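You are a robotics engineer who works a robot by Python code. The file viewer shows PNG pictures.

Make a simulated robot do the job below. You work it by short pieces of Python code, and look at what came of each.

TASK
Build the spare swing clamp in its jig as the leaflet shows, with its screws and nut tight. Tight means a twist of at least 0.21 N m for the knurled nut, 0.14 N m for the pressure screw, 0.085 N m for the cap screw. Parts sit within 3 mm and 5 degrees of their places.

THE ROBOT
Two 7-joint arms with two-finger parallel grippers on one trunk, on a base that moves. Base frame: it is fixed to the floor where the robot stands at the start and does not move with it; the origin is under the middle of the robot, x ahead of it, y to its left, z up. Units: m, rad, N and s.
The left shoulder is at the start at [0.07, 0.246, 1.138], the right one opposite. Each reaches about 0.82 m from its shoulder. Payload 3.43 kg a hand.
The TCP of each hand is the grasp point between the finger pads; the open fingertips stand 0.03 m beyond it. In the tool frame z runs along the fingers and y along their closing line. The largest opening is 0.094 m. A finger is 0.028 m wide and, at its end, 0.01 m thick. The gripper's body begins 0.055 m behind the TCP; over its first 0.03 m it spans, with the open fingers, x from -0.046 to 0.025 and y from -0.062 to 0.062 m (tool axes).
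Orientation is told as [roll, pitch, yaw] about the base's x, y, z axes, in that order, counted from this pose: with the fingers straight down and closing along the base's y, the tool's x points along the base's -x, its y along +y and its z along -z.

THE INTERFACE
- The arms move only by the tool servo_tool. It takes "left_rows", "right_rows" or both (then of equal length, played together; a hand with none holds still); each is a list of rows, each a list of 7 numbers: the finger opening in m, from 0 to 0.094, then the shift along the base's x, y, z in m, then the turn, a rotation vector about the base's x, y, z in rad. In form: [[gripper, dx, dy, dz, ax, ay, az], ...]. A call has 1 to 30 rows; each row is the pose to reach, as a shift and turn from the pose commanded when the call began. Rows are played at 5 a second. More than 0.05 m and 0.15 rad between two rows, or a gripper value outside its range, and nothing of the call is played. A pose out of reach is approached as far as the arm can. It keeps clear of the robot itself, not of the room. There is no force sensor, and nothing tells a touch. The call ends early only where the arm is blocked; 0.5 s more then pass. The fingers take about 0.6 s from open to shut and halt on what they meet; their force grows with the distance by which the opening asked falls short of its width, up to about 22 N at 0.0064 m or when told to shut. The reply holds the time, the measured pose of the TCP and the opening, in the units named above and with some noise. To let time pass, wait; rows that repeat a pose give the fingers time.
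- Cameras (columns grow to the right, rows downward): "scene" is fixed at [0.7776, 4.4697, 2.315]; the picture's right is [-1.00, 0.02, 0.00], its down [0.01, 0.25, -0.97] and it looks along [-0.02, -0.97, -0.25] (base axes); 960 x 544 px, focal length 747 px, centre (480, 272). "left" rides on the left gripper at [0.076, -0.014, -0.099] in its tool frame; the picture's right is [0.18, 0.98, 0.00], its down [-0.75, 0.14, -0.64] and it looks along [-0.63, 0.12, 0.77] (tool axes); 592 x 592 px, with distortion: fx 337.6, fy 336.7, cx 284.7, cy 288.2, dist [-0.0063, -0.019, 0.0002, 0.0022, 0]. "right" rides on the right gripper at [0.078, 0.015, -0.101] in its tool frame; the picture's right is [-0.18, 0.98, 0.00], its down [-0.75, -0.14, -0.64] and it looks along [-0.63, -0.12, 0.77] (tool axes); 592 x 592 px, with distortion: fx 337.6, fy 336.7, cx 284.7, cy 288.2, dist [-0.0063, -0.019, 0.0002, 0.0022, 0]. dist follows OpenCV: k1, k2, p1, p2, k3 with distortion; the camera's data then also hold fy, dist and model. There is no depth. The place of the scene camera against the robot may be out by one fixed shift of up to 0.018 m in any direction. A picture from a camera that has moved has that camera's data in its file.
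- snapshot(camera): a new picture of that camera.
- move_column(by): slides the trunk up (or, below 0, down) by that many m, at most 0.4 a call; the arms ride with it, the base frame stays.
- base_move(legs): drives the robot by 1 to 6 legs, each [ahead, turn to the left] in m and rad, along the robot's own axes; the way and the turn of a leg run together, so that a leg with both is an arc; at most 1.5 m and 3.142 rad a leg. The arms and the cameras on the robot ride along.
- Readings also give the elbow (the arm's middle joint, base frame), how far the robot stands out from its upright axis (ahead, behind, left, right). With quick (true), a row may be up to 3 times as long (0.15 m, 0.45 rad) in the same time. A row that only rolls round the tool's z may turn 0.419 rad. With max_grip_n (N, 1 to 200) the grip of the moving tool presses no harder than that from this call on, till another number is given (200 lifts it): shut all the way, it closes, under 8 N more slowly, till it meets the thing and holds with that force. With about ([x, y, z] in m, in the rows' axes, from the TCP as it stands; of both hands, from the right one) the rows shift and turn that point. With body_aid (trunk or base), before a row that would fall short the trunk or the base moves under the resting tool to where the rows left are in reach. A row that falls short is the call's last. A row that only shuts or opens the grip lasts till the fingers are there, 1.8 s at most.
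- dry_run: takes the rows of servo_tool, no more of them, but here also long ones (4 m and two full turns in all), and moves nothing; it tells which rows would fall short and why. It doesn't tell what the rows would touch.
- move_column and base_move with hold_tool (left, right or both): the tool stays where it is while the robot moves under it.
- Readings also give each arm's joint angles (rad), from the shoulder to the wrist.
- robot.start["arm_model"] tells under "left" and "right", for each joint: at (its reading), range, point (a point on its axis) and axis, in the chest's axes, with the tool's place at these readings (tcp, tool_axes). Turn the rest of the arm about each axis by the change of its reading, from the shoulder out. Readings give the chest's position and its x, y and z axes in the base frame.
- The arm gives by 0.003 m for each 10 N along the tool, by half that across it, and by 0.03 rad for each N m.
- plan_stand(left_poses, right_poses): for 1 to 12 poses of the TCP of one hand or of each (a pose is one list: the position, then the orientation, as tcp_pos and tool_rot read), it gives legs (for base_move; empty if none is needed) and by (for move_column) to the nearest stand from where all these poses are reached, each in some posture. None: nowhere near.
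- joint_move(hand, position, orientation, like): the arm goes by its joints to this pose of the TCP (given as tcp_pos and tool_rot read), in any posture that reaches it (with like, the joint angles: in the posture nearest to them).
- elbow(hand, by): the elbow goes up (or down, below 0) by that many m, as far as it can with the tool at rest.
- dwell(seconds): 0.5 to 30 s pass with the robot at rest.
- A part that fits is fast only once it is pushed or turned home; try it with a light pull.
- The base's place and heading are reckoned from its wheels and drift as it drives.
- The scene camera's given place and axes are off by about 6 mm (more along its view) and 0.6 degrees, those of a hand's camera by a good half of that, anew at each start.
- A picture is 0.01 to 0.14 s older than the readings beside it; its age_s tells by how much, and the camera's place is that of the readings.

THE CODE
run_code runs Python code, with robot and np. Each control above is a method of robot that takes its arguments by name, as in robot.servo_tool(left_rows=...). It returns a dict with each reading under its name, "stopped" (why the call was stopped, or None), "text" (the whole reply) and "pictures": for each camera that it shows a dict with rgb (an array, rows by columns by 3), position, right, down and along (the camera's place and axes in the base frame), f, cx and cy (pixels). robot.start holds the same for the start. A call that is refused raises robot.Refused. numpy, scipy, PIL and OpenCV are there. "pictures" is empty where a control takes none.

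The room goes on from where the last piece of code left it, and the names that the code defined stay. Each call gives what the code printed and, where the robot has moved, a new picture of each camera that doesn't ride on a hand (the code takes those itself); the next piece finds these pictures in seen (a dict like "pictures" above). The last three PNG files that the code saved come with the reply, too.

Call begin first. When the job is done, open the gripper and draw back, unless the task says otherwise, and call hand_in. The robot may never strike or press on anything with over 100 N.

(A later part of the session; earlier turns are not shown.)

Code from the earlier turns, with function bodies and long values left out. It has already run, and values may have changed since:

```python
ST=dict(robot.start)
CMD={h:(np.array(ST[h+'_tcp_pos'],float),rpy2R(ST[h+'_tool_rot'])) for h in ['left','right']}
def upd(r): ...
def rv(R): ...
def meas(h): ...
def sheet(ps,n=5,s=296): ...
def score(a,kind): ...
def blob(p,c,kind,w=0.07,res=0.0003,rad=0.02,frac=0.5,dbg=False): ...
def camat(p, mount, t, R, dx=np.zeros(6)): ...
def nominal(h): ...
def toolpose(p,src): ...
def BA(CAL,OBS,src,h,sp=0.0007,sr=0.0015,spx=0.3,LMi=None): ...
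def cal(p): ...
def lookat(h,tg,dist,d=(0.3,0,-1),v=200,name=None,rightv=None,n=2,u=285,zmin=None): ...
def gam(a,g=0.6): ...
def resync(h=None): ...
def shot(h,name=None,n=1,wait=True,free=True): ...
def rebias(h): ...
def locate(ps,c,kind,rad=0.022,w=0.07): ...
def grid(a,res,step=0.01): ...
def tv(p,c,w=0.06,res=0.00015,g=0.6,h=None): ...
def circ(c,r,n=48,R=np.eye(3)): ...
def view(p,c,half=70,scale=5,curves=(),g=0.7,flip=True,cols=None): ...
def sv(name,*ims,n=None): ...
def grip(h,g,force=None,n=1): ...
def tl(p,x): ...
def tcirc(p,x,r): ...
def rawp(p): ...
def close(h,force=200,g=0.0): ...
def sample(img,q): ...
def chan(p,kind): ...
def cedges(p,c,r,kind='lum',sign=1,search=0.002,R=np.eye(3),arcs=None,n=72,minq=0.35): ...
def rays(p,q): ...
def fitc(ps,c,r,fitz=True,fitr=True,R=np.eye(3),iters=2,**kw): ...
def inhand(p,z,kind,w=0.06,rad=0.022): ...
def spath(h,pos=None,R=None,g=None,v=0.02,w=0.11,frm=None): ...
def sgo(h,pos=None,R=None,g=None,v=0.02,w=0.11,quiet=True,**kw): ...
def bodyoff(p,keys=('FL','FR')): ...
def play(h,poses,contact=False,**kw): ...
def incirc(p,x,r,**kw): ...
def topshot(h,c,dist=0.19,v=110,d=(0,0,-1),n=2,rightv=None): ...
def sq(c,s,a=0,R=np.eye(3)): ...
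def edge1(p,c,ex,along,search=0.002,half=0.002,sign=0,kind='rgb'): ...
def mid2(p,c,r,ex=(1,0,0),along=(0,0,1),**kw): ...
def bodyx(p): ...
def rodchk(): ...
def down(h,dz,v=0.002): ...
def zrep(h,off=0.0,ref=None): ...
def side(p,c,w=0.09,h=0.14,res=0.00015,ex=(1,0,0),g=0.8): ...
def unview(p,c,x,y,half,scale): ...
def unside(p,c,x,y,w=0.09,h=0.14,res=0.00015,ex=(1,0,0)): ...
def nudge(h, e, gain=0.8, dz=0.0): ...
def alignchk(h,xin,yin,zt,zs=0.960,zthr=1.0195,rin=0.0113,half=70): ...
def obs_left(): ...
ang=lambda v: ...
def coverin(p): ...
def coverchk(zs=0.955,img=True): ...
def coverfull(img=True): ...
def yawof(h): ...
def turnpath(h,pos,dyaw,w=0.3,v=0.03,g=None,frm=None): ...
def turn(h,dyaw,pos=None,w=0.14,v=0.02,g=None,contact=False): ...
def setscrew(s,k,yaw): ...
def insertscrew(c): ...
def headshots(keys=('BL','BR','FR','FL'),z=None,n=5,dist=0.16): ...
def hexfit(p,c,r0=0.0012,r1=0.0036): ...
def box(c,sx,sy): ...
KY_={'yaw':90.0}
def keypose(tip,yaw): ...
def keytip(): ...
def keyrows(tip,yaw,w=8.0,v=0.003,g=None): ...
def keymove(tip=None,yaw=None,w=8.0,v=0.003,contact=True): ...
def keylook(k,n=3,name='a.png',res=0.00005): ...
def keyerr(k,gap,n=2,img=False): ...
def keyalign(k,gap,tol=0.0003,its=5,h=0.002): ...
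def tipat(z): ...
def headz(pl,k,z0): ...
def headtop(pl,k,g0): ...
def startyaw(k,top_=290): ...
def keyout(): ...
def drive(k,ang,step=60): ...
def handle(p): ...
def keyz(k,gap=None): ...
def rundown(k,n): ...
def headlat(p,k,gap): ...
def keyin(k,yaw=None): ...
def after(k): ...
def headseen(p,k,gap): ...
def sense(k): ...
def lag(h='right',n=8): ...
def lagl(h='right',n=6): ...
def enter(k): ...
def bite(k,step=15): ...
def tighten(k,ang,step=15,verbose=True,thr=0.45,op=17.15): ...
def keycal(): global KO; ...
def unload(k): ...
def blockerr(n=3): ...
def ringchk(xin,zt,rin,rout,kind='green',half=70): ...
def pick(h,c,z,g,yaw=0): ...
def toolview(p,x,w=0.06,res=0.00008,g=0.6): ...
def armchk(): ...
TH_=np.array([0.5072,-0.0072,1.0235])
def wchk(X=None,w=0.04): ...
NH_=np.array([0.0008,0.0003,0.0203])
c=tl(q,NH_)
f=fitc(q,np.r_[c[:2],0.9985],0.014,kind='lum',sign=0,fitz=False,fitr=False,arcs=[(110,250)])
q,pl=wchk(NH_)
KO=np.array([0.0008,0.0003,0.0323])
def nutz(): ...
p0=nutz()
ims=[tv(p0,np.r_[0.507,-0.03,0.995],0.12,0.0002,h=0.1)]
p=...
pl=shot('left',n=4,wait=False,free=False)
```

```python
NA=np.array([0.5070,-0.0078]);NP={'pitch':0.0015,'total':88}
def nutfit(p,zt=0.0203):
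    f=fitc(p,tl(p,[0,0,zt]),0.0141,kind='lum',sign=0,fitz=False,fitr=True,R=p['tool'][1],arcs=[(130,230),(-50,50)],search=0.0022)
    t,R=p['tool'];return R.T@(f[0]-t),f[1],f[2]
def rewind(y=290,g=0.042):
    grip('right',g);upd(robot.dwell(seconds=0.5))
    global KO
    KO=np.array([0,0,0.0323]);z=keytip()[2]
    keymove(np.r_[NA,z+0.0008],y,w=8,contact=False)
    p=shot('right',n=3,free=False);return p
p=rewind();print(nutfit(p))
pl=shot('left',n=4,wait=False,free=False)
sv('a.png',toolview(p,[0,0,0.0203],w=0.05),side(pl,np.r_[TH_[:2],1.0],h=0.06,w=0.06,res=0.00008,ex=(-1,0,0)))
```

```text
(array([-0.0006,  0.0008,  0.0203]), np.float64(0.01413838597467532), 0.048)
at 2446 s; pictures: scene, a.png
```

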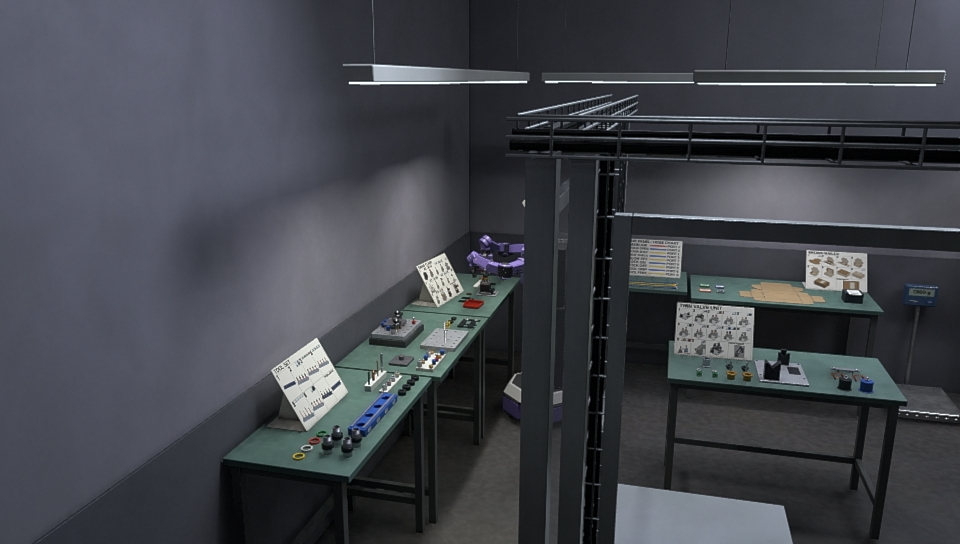

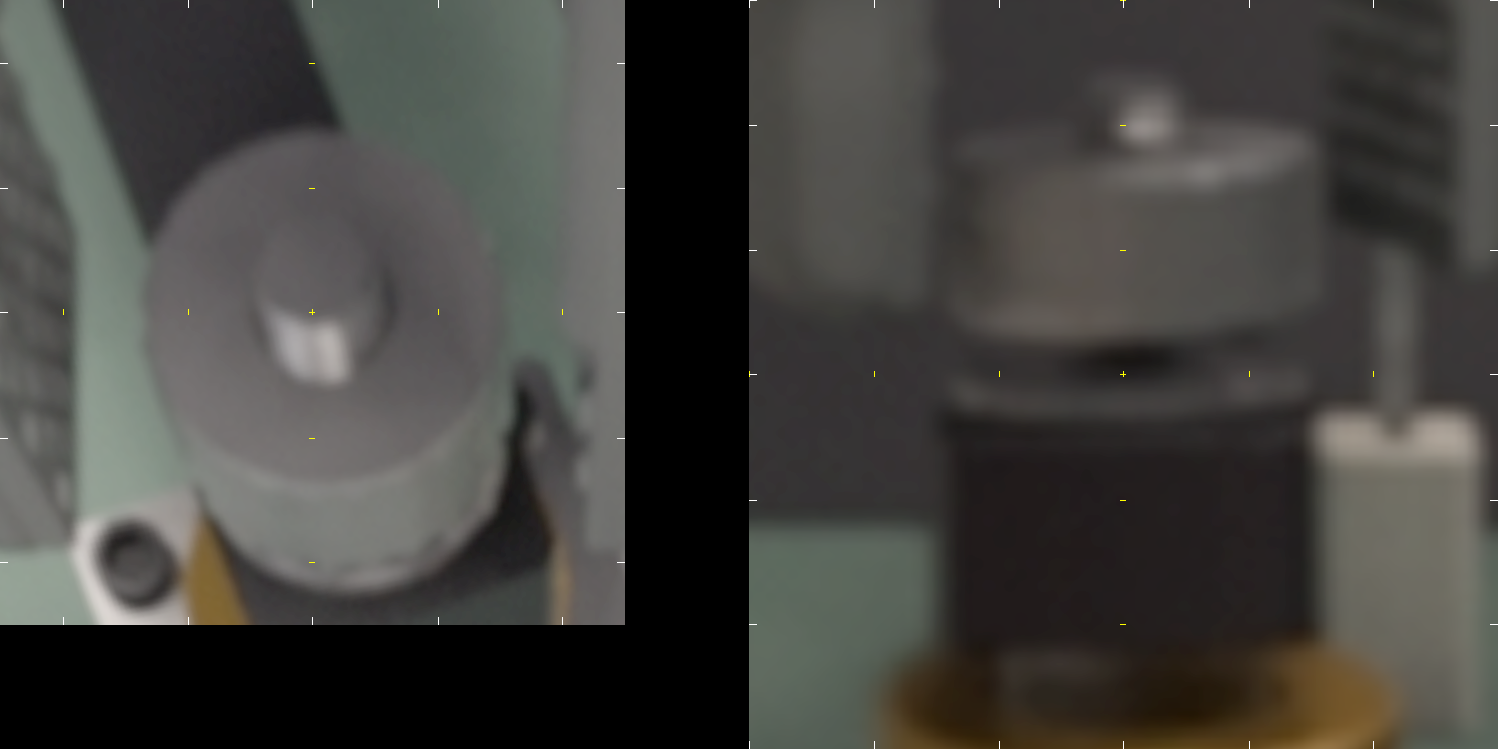

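```python
def armdir(p,z=0.994):
    """direction of the arm (deg from -y) from its small hole, if seen"""
    c=np.r_[NA[0],NA[1]-0.058,z];o=blob(p,c,'dark',w=0.04,rad=0.012)
    return None if o is None else (round(float(np.degrees(np.arctan2(o[0][0]-NA[0],-(o[0][1]-NA[1])))),1),round(o[1]*1000,1))
def regrip(p):
    global KO
    x,r,q_=nutfit(p);ax=CMD['right'][0]+CMD['right'][1]@x
    ax=np.r_[0.5*(ax[:2]+NA),keytip()[2]]
    print('nut in hand',(x*1000).round(2),'axis',ax.round(4))
    keymove(ax,v=0.001);close('right');p=shot('right',n=3,free=False);x,r,q_=nutfit(p);print('held',(x*1000).round(2),round(r*1000,2),ST['right_opening'])
    KO=np.array([np.clip(x[0],-0.001,0.001),0,0.0323]);keymove(np.r_[ax[:2],keytip()[2]-0.0005],v=0.001)
def stroke(yend=-88,step=42,w=7):
    while KY_['yaw']>yend+1e-6:
        d=min(step,KY_['yaw']-yend);keymove(keytip()-[0,0,NP['pitch']*d/360],KY_['yaw']-d,w=w);NP['total']+=d;p=nutz()
    print('arm',armdir(p));return p
def nutpic(p,name='a.png'):
    pl=shot('left',n=4,wait=False,free=False)
    sv(name,tv(p,np.r_[0.507,-0.03,0.995],0.12,0.00016,h=0.1),side(pl,np.r_[TH_[:2],1.0],h=0.06,w=0.06,res=0.00008,ex=(-1,0,0)));return pl
regrip(p);p=stroke();nutpic(p)
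```

```text
nut in hand [-0.61  0.79 20.3 ] axis [ 0.5075 -0.008   1.0067]
held [-0.45  0.11 20.3 ] 14.04 0.0289
  yaw 248 nut z 6.5 cmd 6.5 dxy [-1.7 -0.5] open 0.0289 dyaw -0.1
  yaw 206 nut z 5.8 cmd 6.4 dxy [-1.1 -0.4] open 0.0289 dyaw -0.07
  yaw 164 nut z 6.5 cmd 6.2 dxy [-0.4 -0.5] open 0.0289 dyaw 0.05
  yaw 122 nut z 6.1 cmd 6.0 dxy [-0.1 -0.6] open 0.0288 dyaw 0.01
  yaw 80 nut z 6.4 cmd 5.8 dxy [-0.9 -0.9] open 0.0288 dyaw 0.11
  yaw 38 nut z 6.3 cmd 5.7 dxy [-0.5 -0.9] open 0.0288 dyaw -0.02
  yaw -4 nut z 5.8 cmd 5.5 dxy [-1.1 -1.9] open 0.0287 dyaw -0.05
  yaw -46 nut z 4.9 cmd 5.3 dxy [-0.9 -1.2] open 0.0287 dyaw 0.16
  yaw -88 nut z 5.0 cmd 5.1 dxy [-0.7 -1.8] open 0.0287 dyaw 0.02
arm (-2.4, np.float64(8.0))
at 2469 s; pictures: scene, a.png
```

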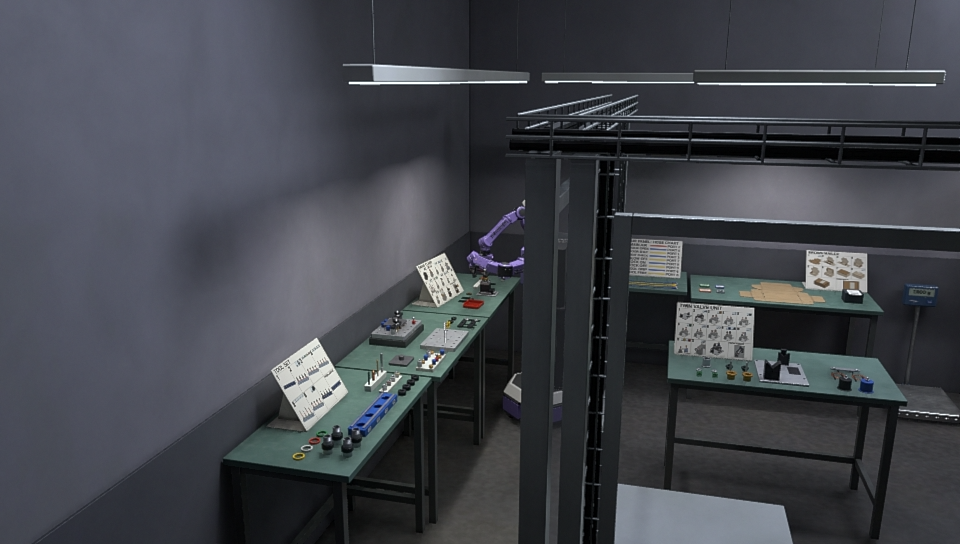

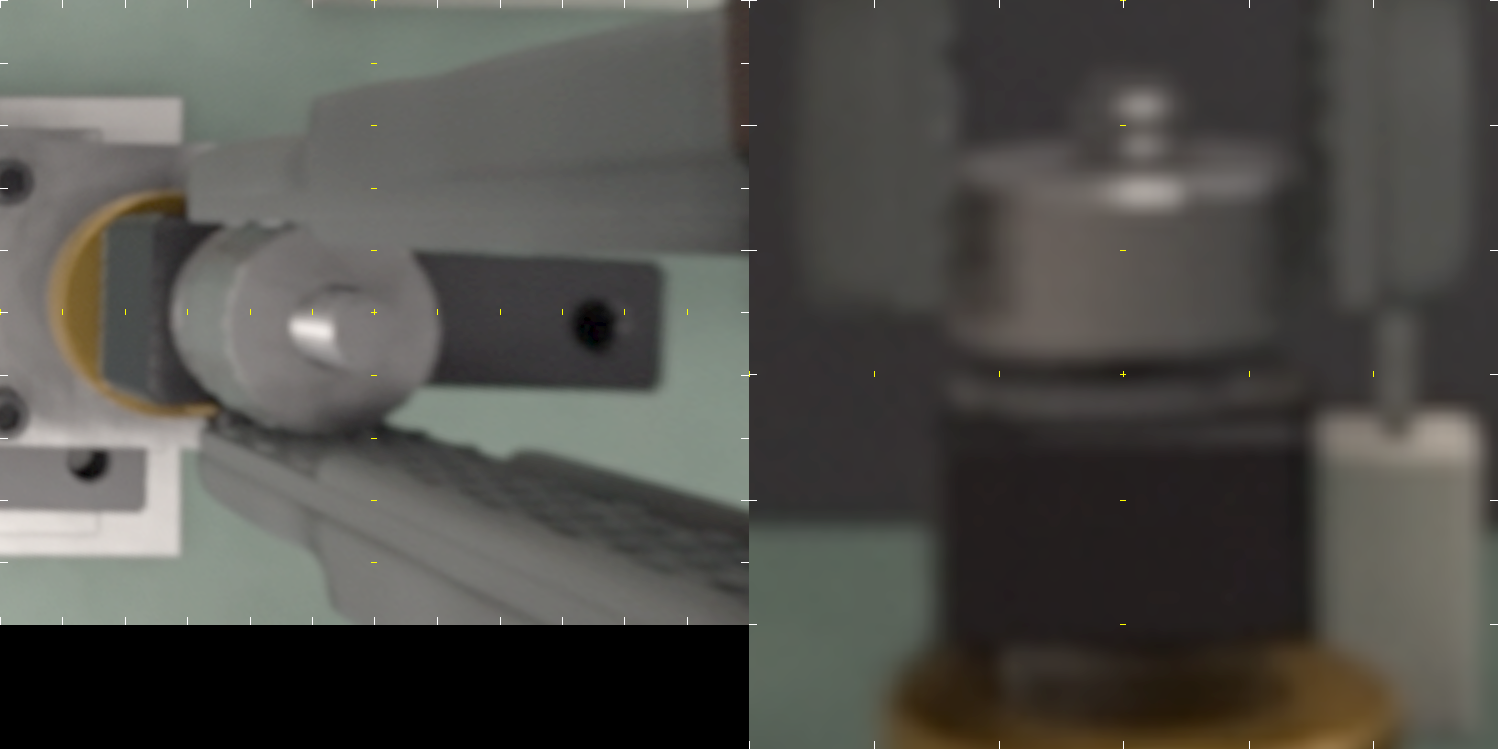

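```python
NA=np.array([0.5069,-0.0085])
p=rewind();regrip(p);p=stroke();nutpic(p)
```

```text
nut in hand [ 0.34  1.55 20.3 ] axis [ 0.5076 -0.0081  1.0054]
held [ 0.42 -0.02 20.3 ] 13.98 0.0289
  yaw 248 nut z 5.5 cmd 5.2 dxy [-0.9 -1.2] open 0.0289 dyaw 0.1
  yaw 206 nut z 4.9 cmd 5.1 dxy [-0.9  0.5] open 0.0289 dyaw 0.15
  yaw 164 nut z 5.3 cmd 4.9 dxy [-0.9 -0.6] open 0.0288 dyaw 0.2
  yaw 122 nut z 5.0 cmd 4.7 dxy [-0.9 -0.5] open 0.0288 dyaw 0.02
  yaw 80 nut z 3.9 cmd 4.5 dxy [-1.1 -0.6] open 0.0288 dyaw 0.26
  yaw 38 nut z 3.6 cmd 4.4 dxy [-1.1 -0.7] open 0.0288 dyaw 0.11
  yaw -4 nut z 3.4 cmd 4.2 dxy [-1.3 -0.5] open 0.0288 dyaw 0.47
  yaw -46 nut z 3.2 cmd 4.0 dxy [-1.  -0.5] open 0.0287 dyaw 0.04
  yaw -88 nut z 3.0 cmd 3.8 dxy [-1.4 -0.3] open 0.0284 dyaw 0.27
arm (-2.4, np.float64(7.9))
at 2506 s; pictures: scene, a.png
```

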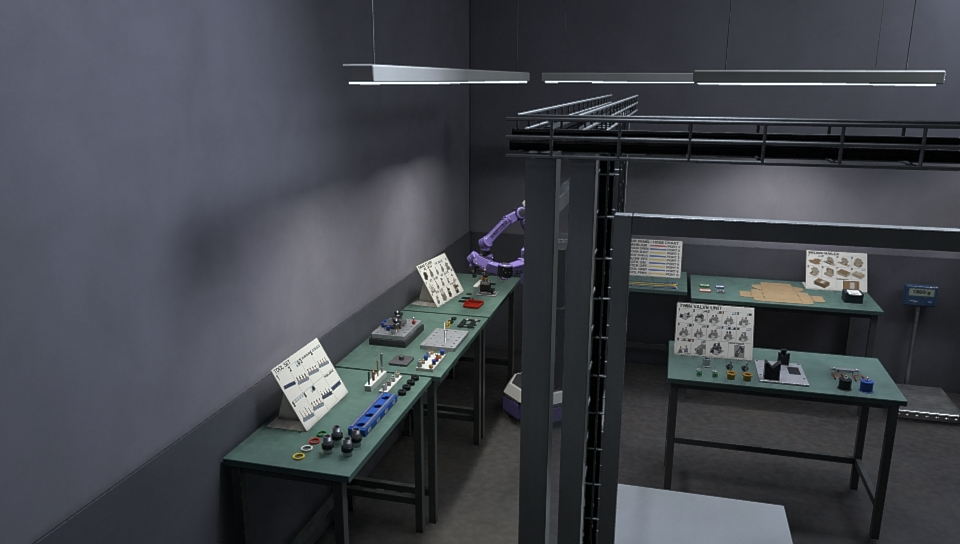

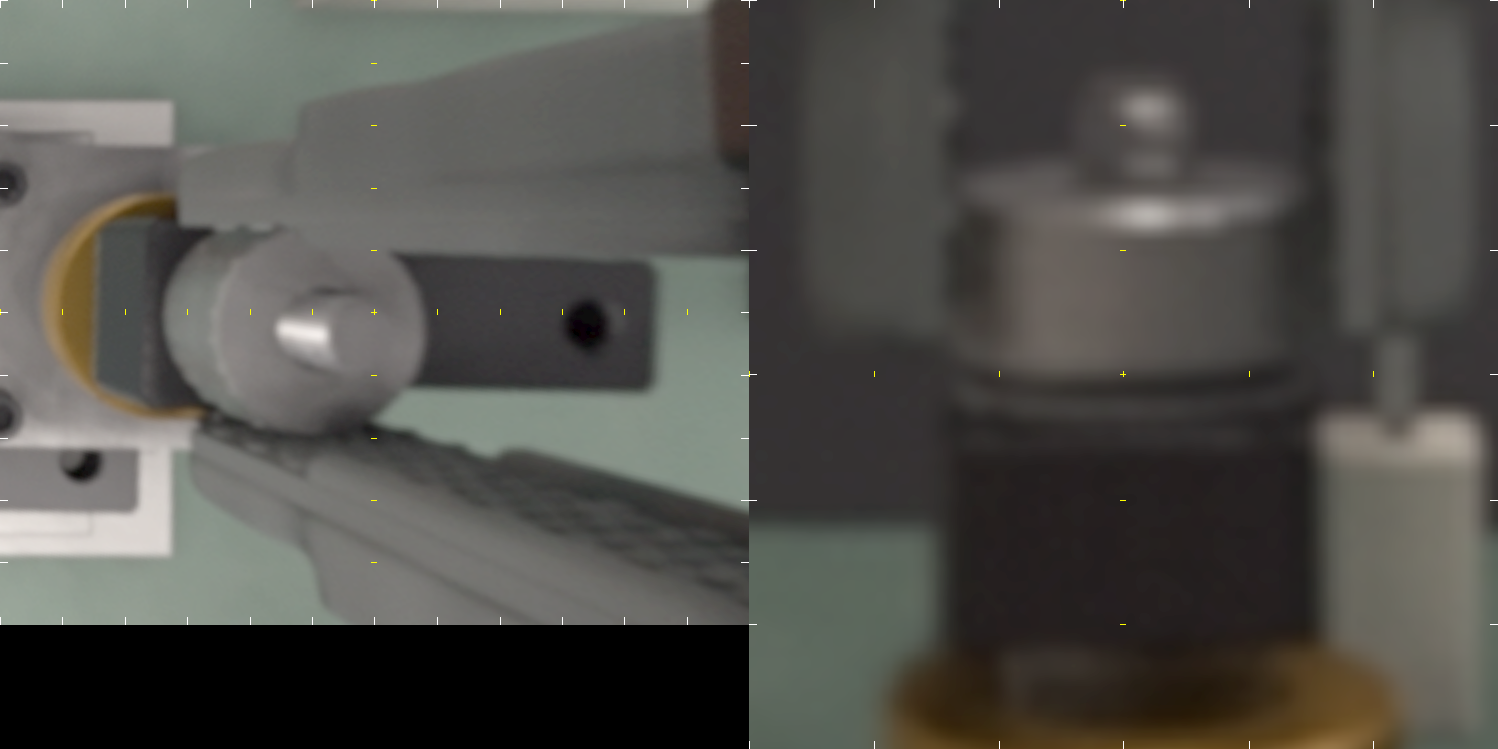

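```python
def fine(yend=-88,step=15,lim=4.0,feed=True):
    miss=0
    while KY_['yaw']>yend+1e-6:
        d=min(step,KY_['yaw']-yend);keymove(keytip()-[0,0,NP['pitch']*d/360*feed],KY_['yaw']-d,w=5);NP['total']+=d
        l0=np.degrees(rv(meas('right')[1]@CMD['right'][1].T)[2])
        p=shot('right',n=2,free=False);t=tl(p,KO);a=armdir(p)
        print(round(KY_['yaw']),'z',round((t[2]-0.9995)*1000,1),round((keytip()[2]-0.9995)*1000,1),'open',round(ST['right_opening']*1000,1),'lag',round(l0,2),round(np.degrees(rv(p['tool'][1]@CMD['right'][1].T)[2]),2),'arm',a)
        if a is not None and 6<a[1]<10.5 and abs(a[0]+1.5)>lim: return p
        if l0>1.6:return p
    return p
p=rewind();regrip(p);p=fine(yend=200);nutpic(p)
```

```text
nut in hand [ 0.38  0.84 20.3 ] axis [ 0.5072 -0.0082  1.0041]
held [ 0.56  0.02 20.3 ] 13.91 0.0294
275 z 4.2 4.1 open 29.4 lag 0.27 0.13 arm (-2.1, np.float64(7.9))
260 z 3.9 4.0 open 29.4 lag 0.15 0.08 arm None
245 z 3.7 4.0 open 29.4 lag 0.14 0.09 arm None
230 z 3.5 3.9 open 29.4 lag 0.18 0.09 arm (7.5, np.float64(15.9))
215 z 2.9 3.8 open 29.4 lag 0.29 0.21 arm (-1.3, np.float64(8.9))
200 z 2.7 3.8 open 29.4 lag 0.22 0.08 arm (-1.0, np.float64(9.2))
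at 2532 s; pictures: scene, a.png
```

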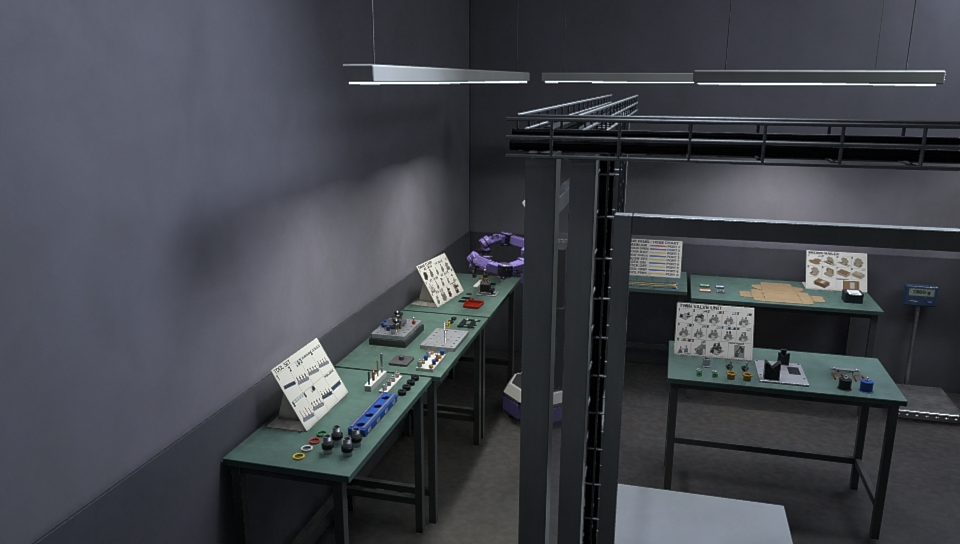

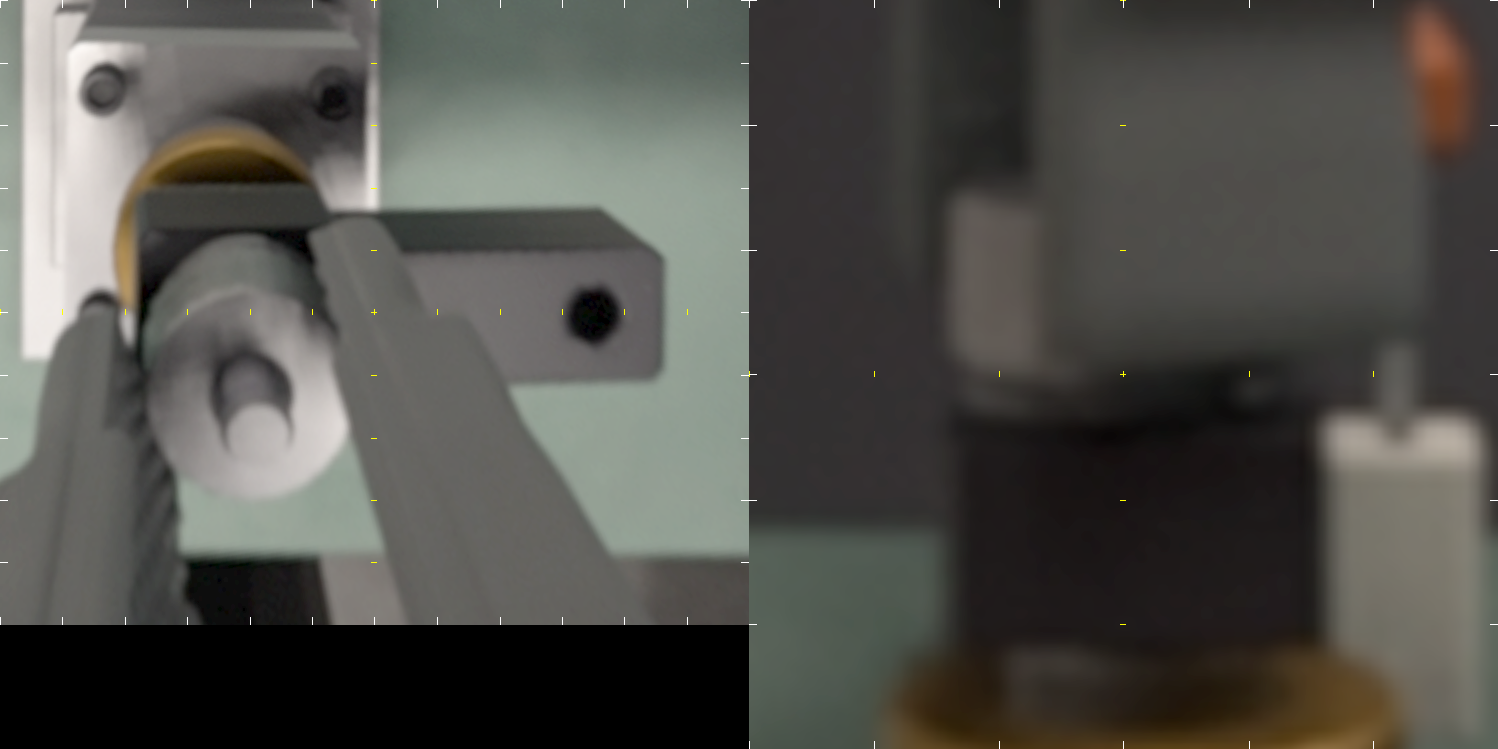

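```python
keymove(keytip()-[0,0,0.001],v=0.001);NP['pitch']=0.0018
p=fine(yend=-88);nutpic(p)
```

```text
185 z 4.1 2.7 open 29.4 lag 0.02 -0.02 arm (-1.8, np.float64(9.6))
170 z 3.8 2.6 open 29.4 lag 0.18 0.1 arm (-1.4, np.float64(9.6))
155 z 4.0 2.5 open 29.4 lag 0.06 -0.02 arm (-1.8, np.float64(8.9))
140 z 3.9 2.5 open 29.4 lag 0.1 0.13 arm (-3.6, np.float64(7.0))
125 z 3.3 2.4 open 29.4 lag 0.15 0.05 arm (-4.4, np.float64(6.4))
110 z 3.3 2.3 open 29.3 lag 0.08 0.03 arm None
95 z 2.2 2.2 open 29.3 lag 0.18 -0.01 arm None
80 z 2.2 2.2 open 29.4 lag 0.06 -0.02 arm None
65 z 2.3 2.1 open 29.4 lag 0.16 -0.08 arm (-1.1, np.float64(5.8))
50 z 2.4 2.0 open 29.4 lag 0.09 0.12 arm (-2.0, np.float64(6.5))
35 z 2.7 1.9 open 29.4 lag 0.08 0.05 arm (-2.4, np.float64(7.5))
20 z 3.3 1.9 open 29.4 lag 0.01 -0.04 arm (-3.0, np.float64(7.8))
5 z 2.3 1.8 open 29.4 lag -0.23 -0.23 arm (-3.6, np.float64(8.1))
-10 z 3.0 1.7 open 29.4 lag 0.1 -0.01 arm (-2.7, np.float64(8.1))
-25 z 1.9 1.6 open 29.4 lag -0.02 0.01 arm None
-40 z 2.0 1.6 open 29.4 lag 0.08 -0.05 arm None
-55 z 1.7 1.5 open 29.3 lag 0.07 0.01 arm None
-70 z 1.5 1.4 open 29.3 lag -0.0 -0.08 arm (-2.5, np.float64(8.0))
-85 z 1.4 1.3 open 29.4 lag 0.16 -0.02 arm (-1.8, np.float64(7.8))
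-88 z 1.0 1.3 open 29.4 lag 0.35 0.1 arm (-2.8, np.float64(7.9))
at 2564 s; pictures: scene, a.png
```

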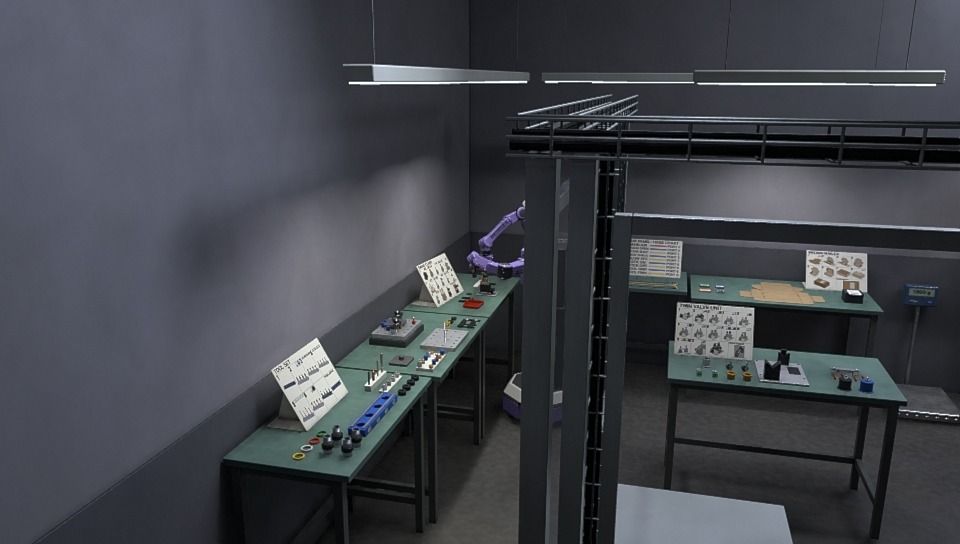

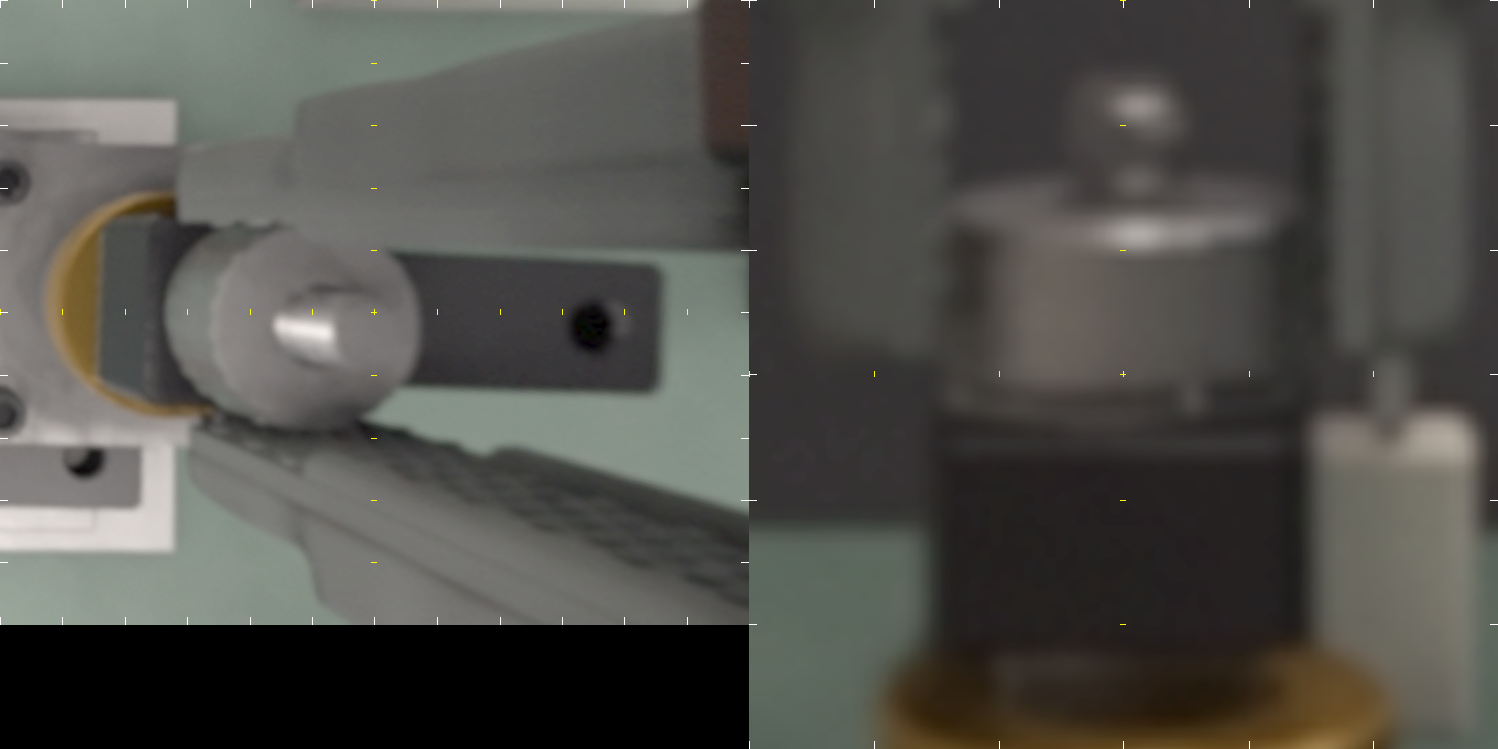

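```python
NP['pitch']=0.0015
p=rewind(y=220);regrip(p);p=fine(yend=130,step=10,lim=3.5);nutpic(p)
```

```text
nut in hand [ 0.12  0.76 20.3 ] axis [ 0.5072 -0.0088  1.0016]
held [ 0.16  0.36 20.3 ] 14.56 0.0289
210 z 0.8 1.6 open 28.9 lag 0.3 0.23 arm (-2.2, np.float64(9.2))
200 z 1.5 1.6 open 28.9 lag 0.04 0.08 arm (-2.5, np.float64(9.5))
190 z 1.4 1.5 open 28.9 lag -0.11 -0.17 arm (-2.7, np.float64(9.6))
180 z 0.5 1.5 open 28.9 lag 0.21 0.1 arm (-2.4, np.float64(9.7))
170 z 1.9 1.4 open 28.9 lag 0.01 -0.14 arm (-2.9, np.float64(9.8))
160 z 0.9 1.4 open 28.7 lag 0.1 -0.02 arm (-3.5, np.float64(9.3))
150 z 0.3 1.3 open 28.7 lag 0.19 0.01 arm None
140 z 0.5 1.3 open 28.7 lag 0.16 0.09 arm (-4.6, np.float64(7.2))
130 z 1.9 1.3 open 28.7 lag 0.25 0.13 arm None
at 2591 s; pictures: scene, a.png
```

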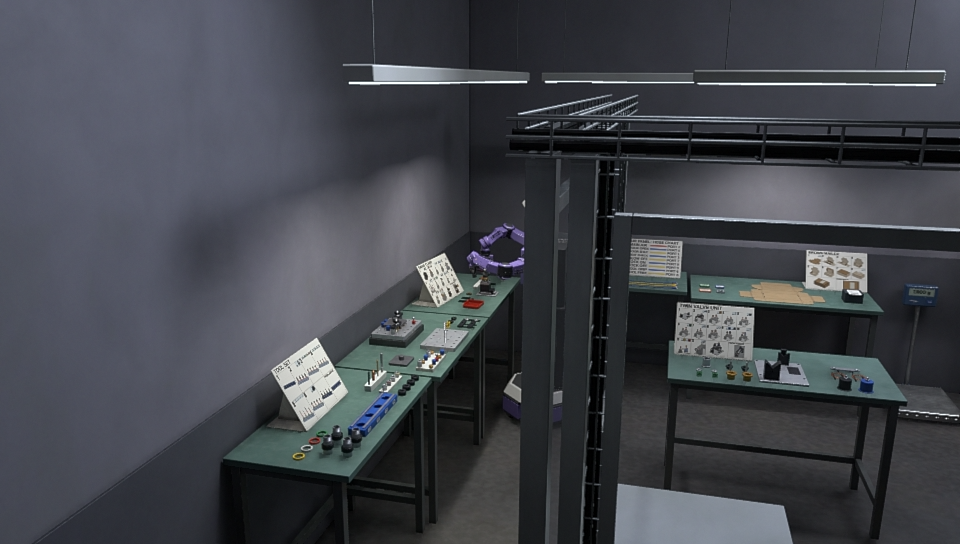

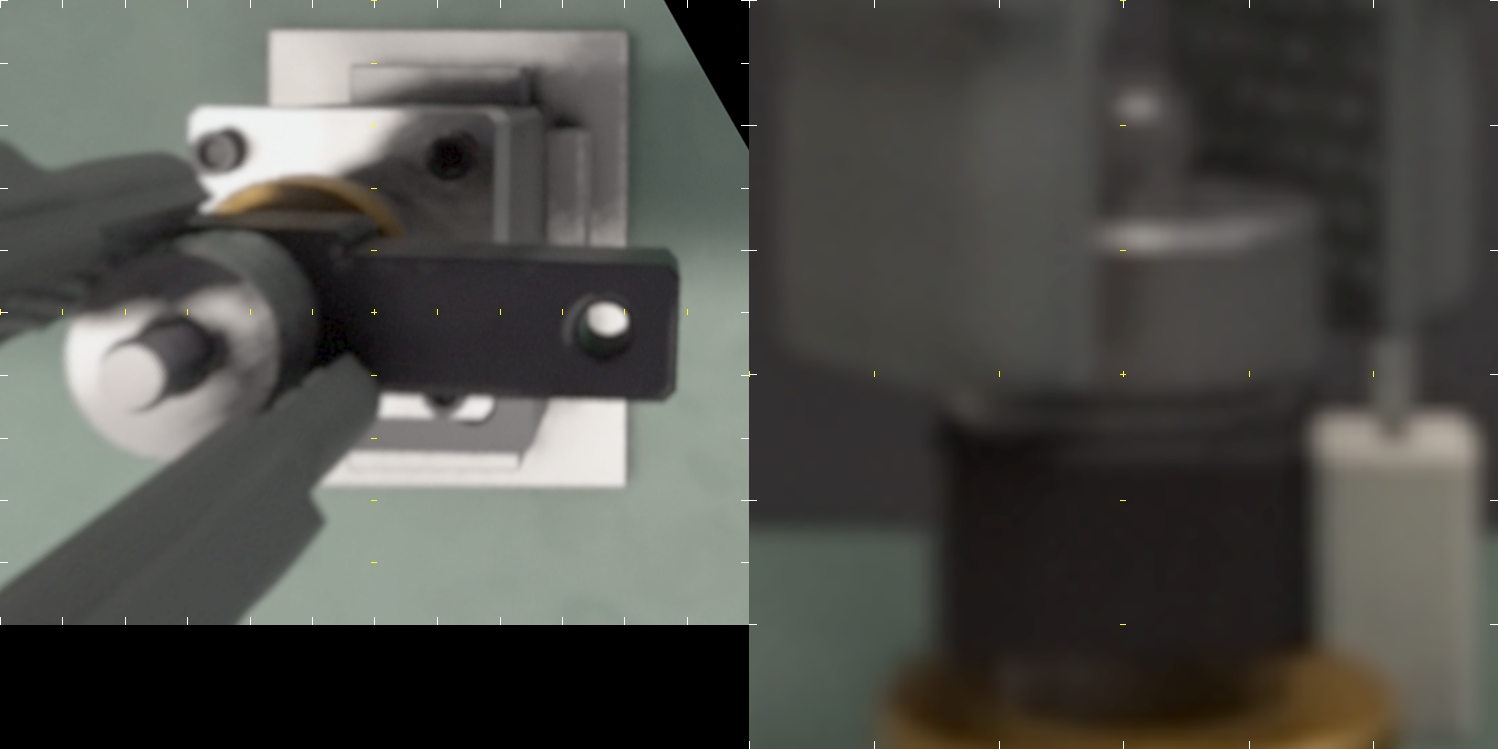

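```python
ims=[]
for ye in (100,70,40):
    p=fine(yend=ye,step=10,lim=5);ims.append(tv(p,np.r_[0.507,-0.03,0.995],0.12,0.0002,h=0.1))
nutpic(p);sv('b.png',*ims)
```

```text
120 z 1.0 1.2 open 28.7 lag 0.28 0.23 arm None
110 z 1.0 1.2 open 28.7 lag 0.02 0.01 arm None
100 z 0.9 1.1 open 28.7 lag 0.11 0.13 arm None
90 z 0.6 1.1 open 28.7 lag 0.03 -0.01 arm None
80 z 0.6 1.1 open 28.7 lag -0.0 -0.03 arm None
70 z 0.6 1.0 open 28.7 lag 0.03 0.05 arm (-2.1, np.float64(7.1))
60 z 0.2 1.0 open 28.7 lag 0.29 0.23 arm (-2.0, np.float64(7.3))
50 z 0.2 0.9 open 28.7 lag 0.15 0.14 arm (-1.5, np.float64(6.8))
40 z -0.4 0.9 open 28.7 lag 0.06 0.07 arm (-3.2, np.float64(7.4))
at 2605 s; pictures: scene, a.png, b.png
```

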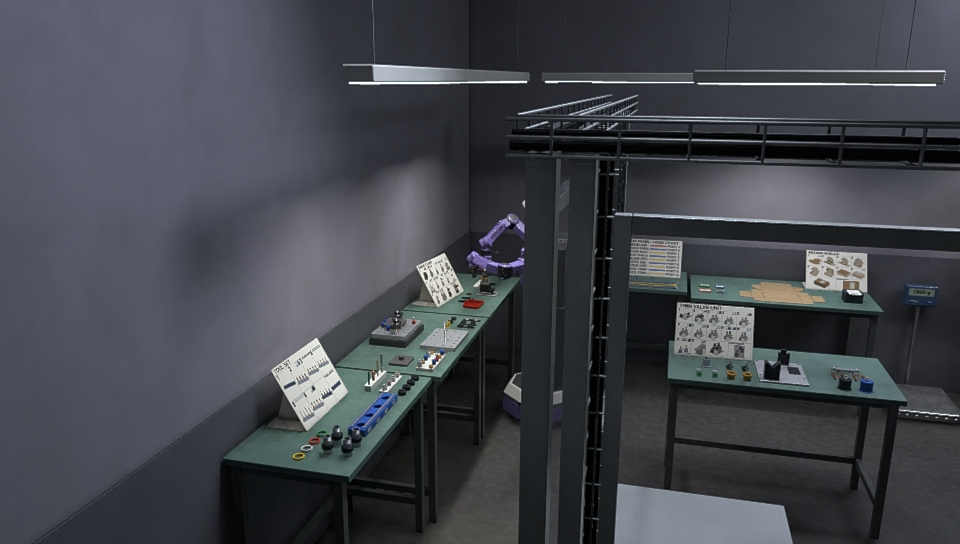

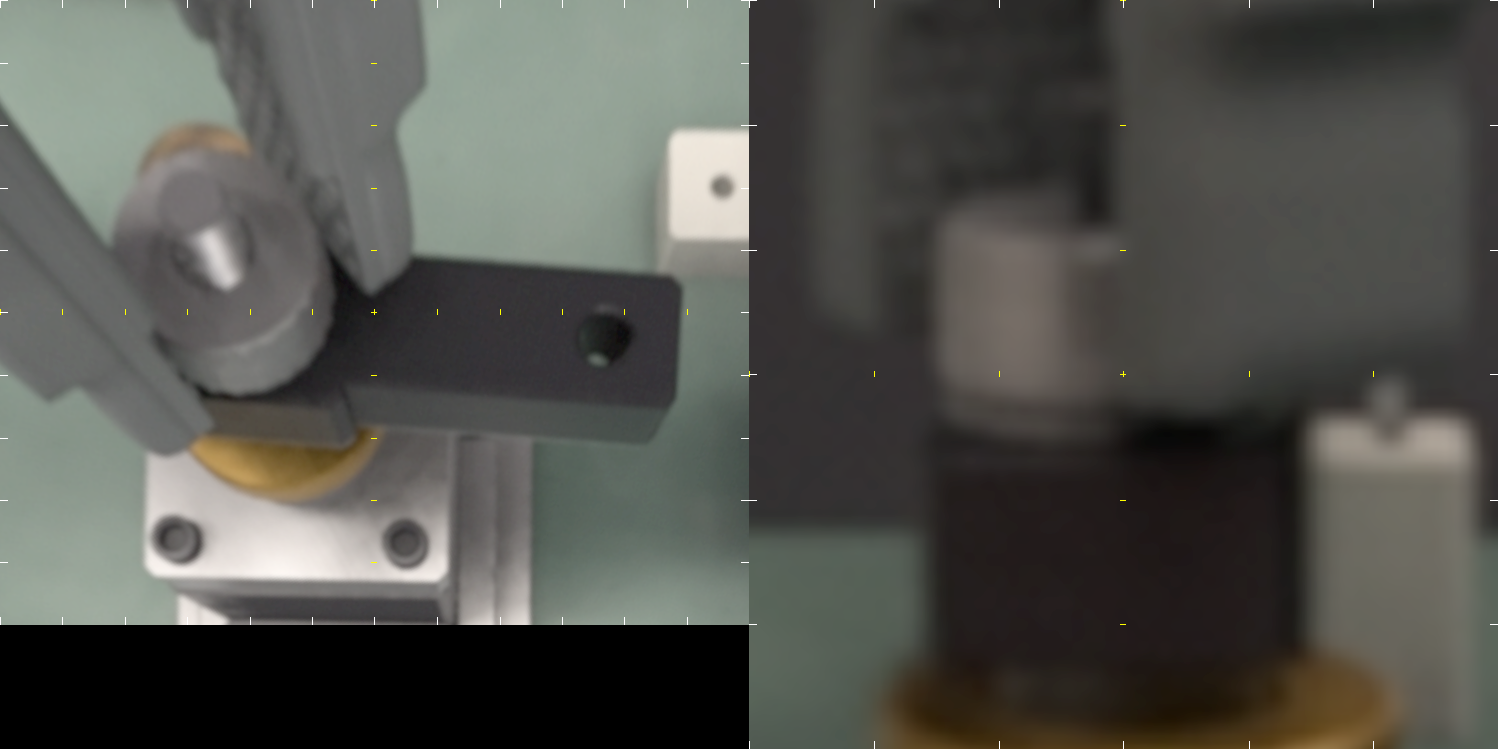

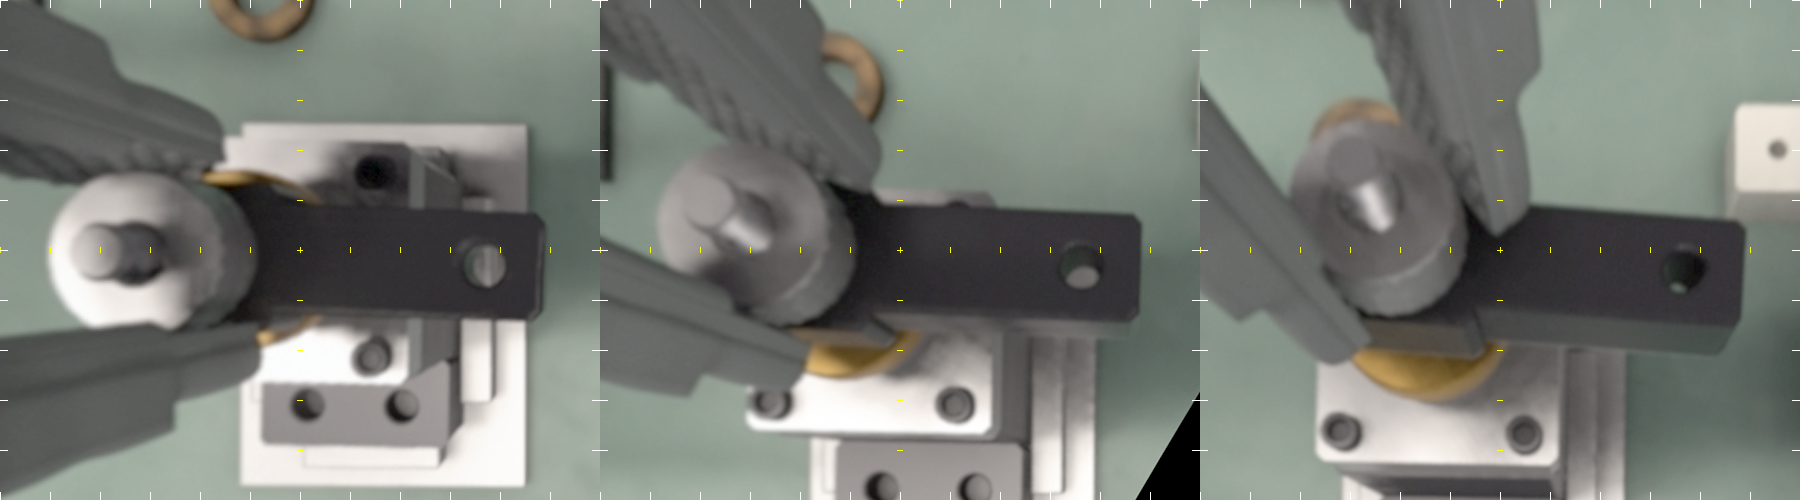

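```python
ims=[]
for i in range(6):
    p=fine(yend=KY_['yaw']-5,step=5,lim=5);ims.append(tv(p,np.r_[0.507,-0.05,0.995],0.07,0.00015,h=0.05))
    a=armdir(p)
    if a is not None and a[0]<-5.5:break
nutpic(p);sv('b.png',*ims,n=3)
```

```text
35 z 0.2 0.9 open 28.7 lag 0.54 0.32 arm (-3.0, np.float64(7.6))
30 z -0.0 0.8 open 28.7 lag 0.27 0.09 arm (-3.3, np.float64(7.5))
25 z -0.3 0.8 open 28.7 lag 0.74 0.4 arm (-4.0, np.float64(8.0))
20 z -0.2 0.8 open 28.7 lag 0.81 0.5 arm (-3.9, np.float64(7.9))
15 z -0.8 0.8 open 28.7 lag 0.37 0.12 arm (-4.5, np.float64(7.9))
10 z -0.3 0.8 open 28.7 lag 0.44 -0.06 arm (-3.9, np.float64(8.0))
at 2612 s; pictures: scene, a.png, b.png
```

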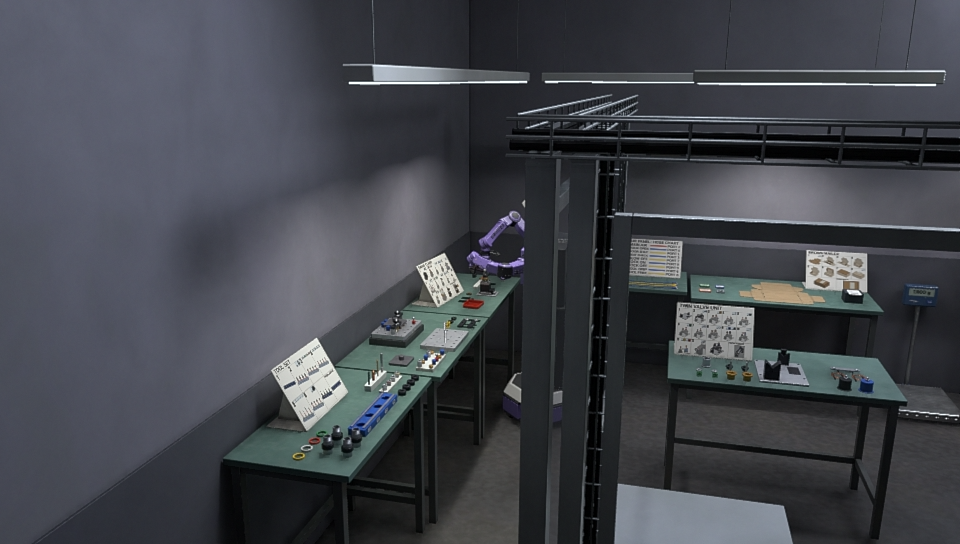

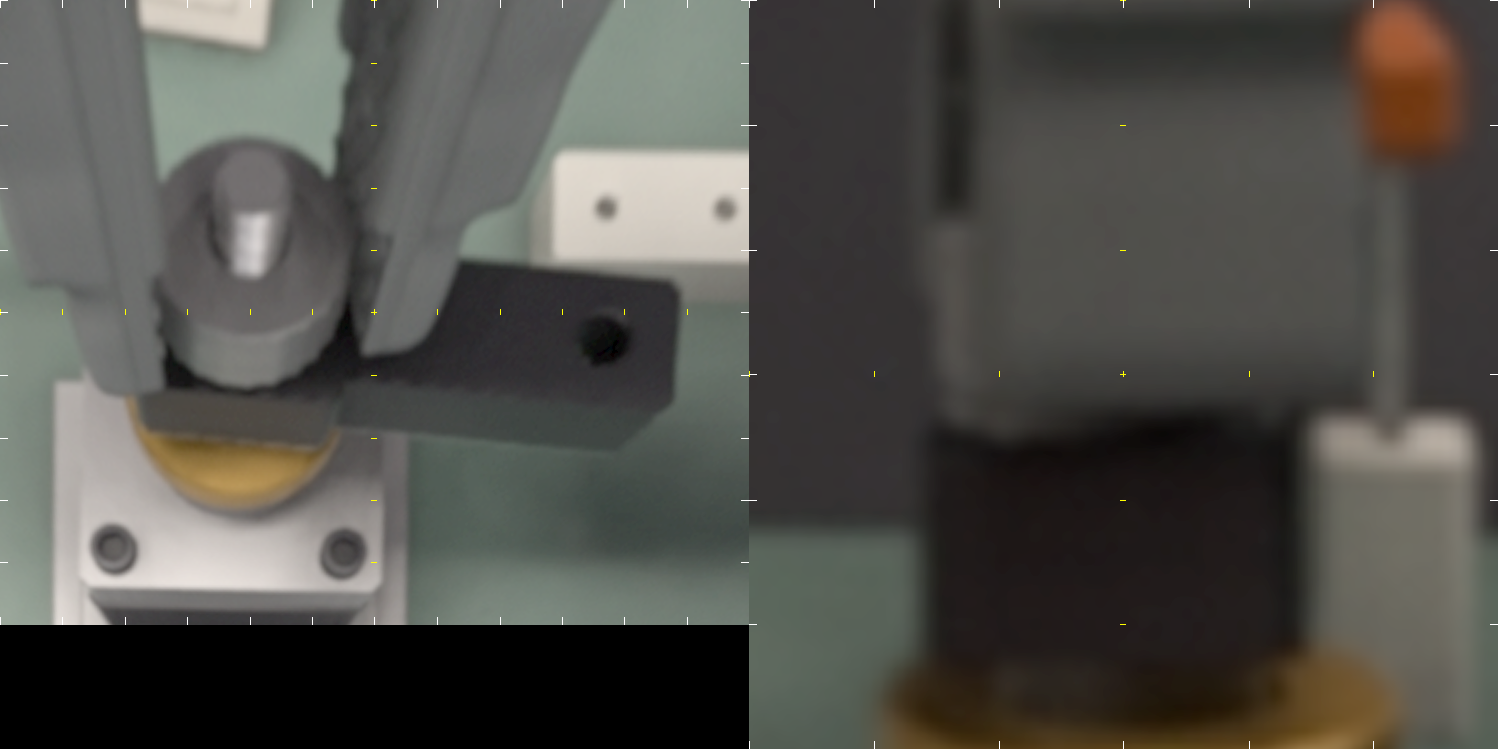

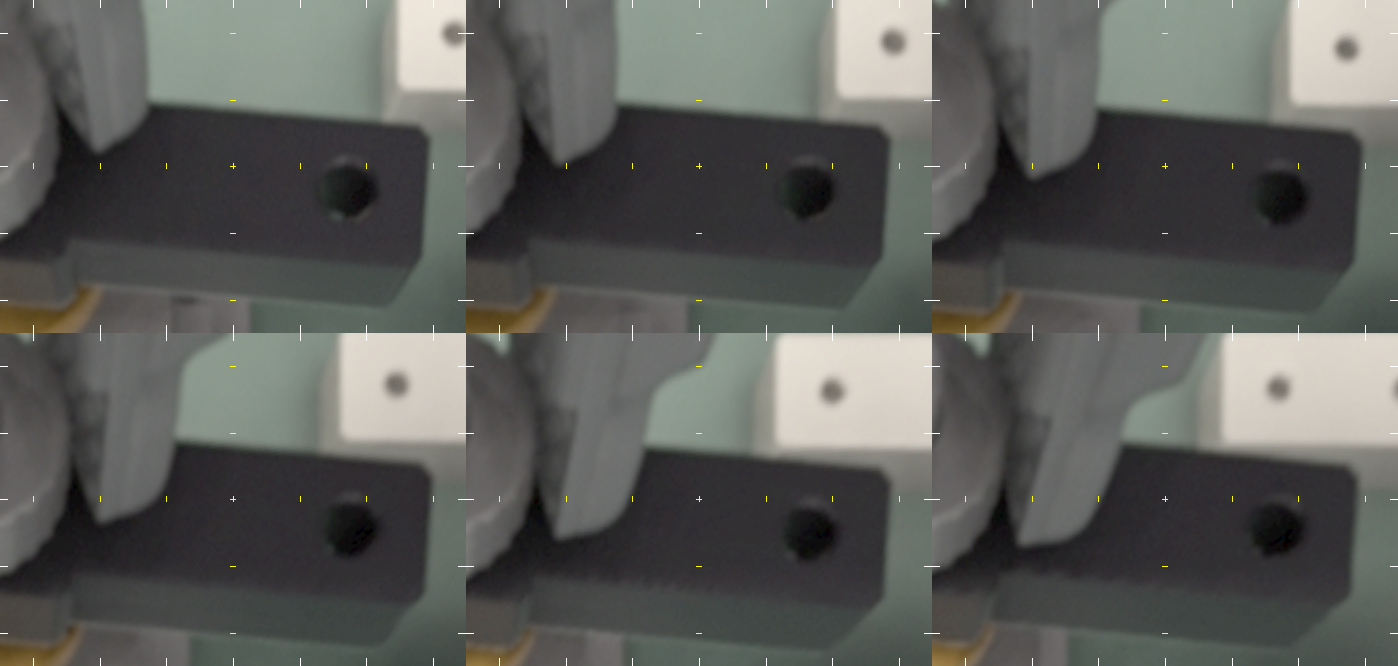

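```python
def armsurvey(name='a.png'):
    global KO
    grip('right',0.046);upd(robot.dwell(seconds=0.5));KO=np.array([0,0,0.0323]);z=keytip()[2]
    out={}
    keymove(np.r_[NA,z+0.02],v=0.003,contact=False)
    for y in (0,90,180):
        keymove(None,y,w=8,contact=False);out[y]=shot('right',n=4)
    c=np.r_[0.507,-0.035,0.996]
    sv(name,*[tv(out[y],c,0.1,0.00016,h=0.09) for y in (0,90,180)])
    return out,z
SV_,zn=armsurvey()
```

```text
at 2625 s; pictures: scene, a.png
```

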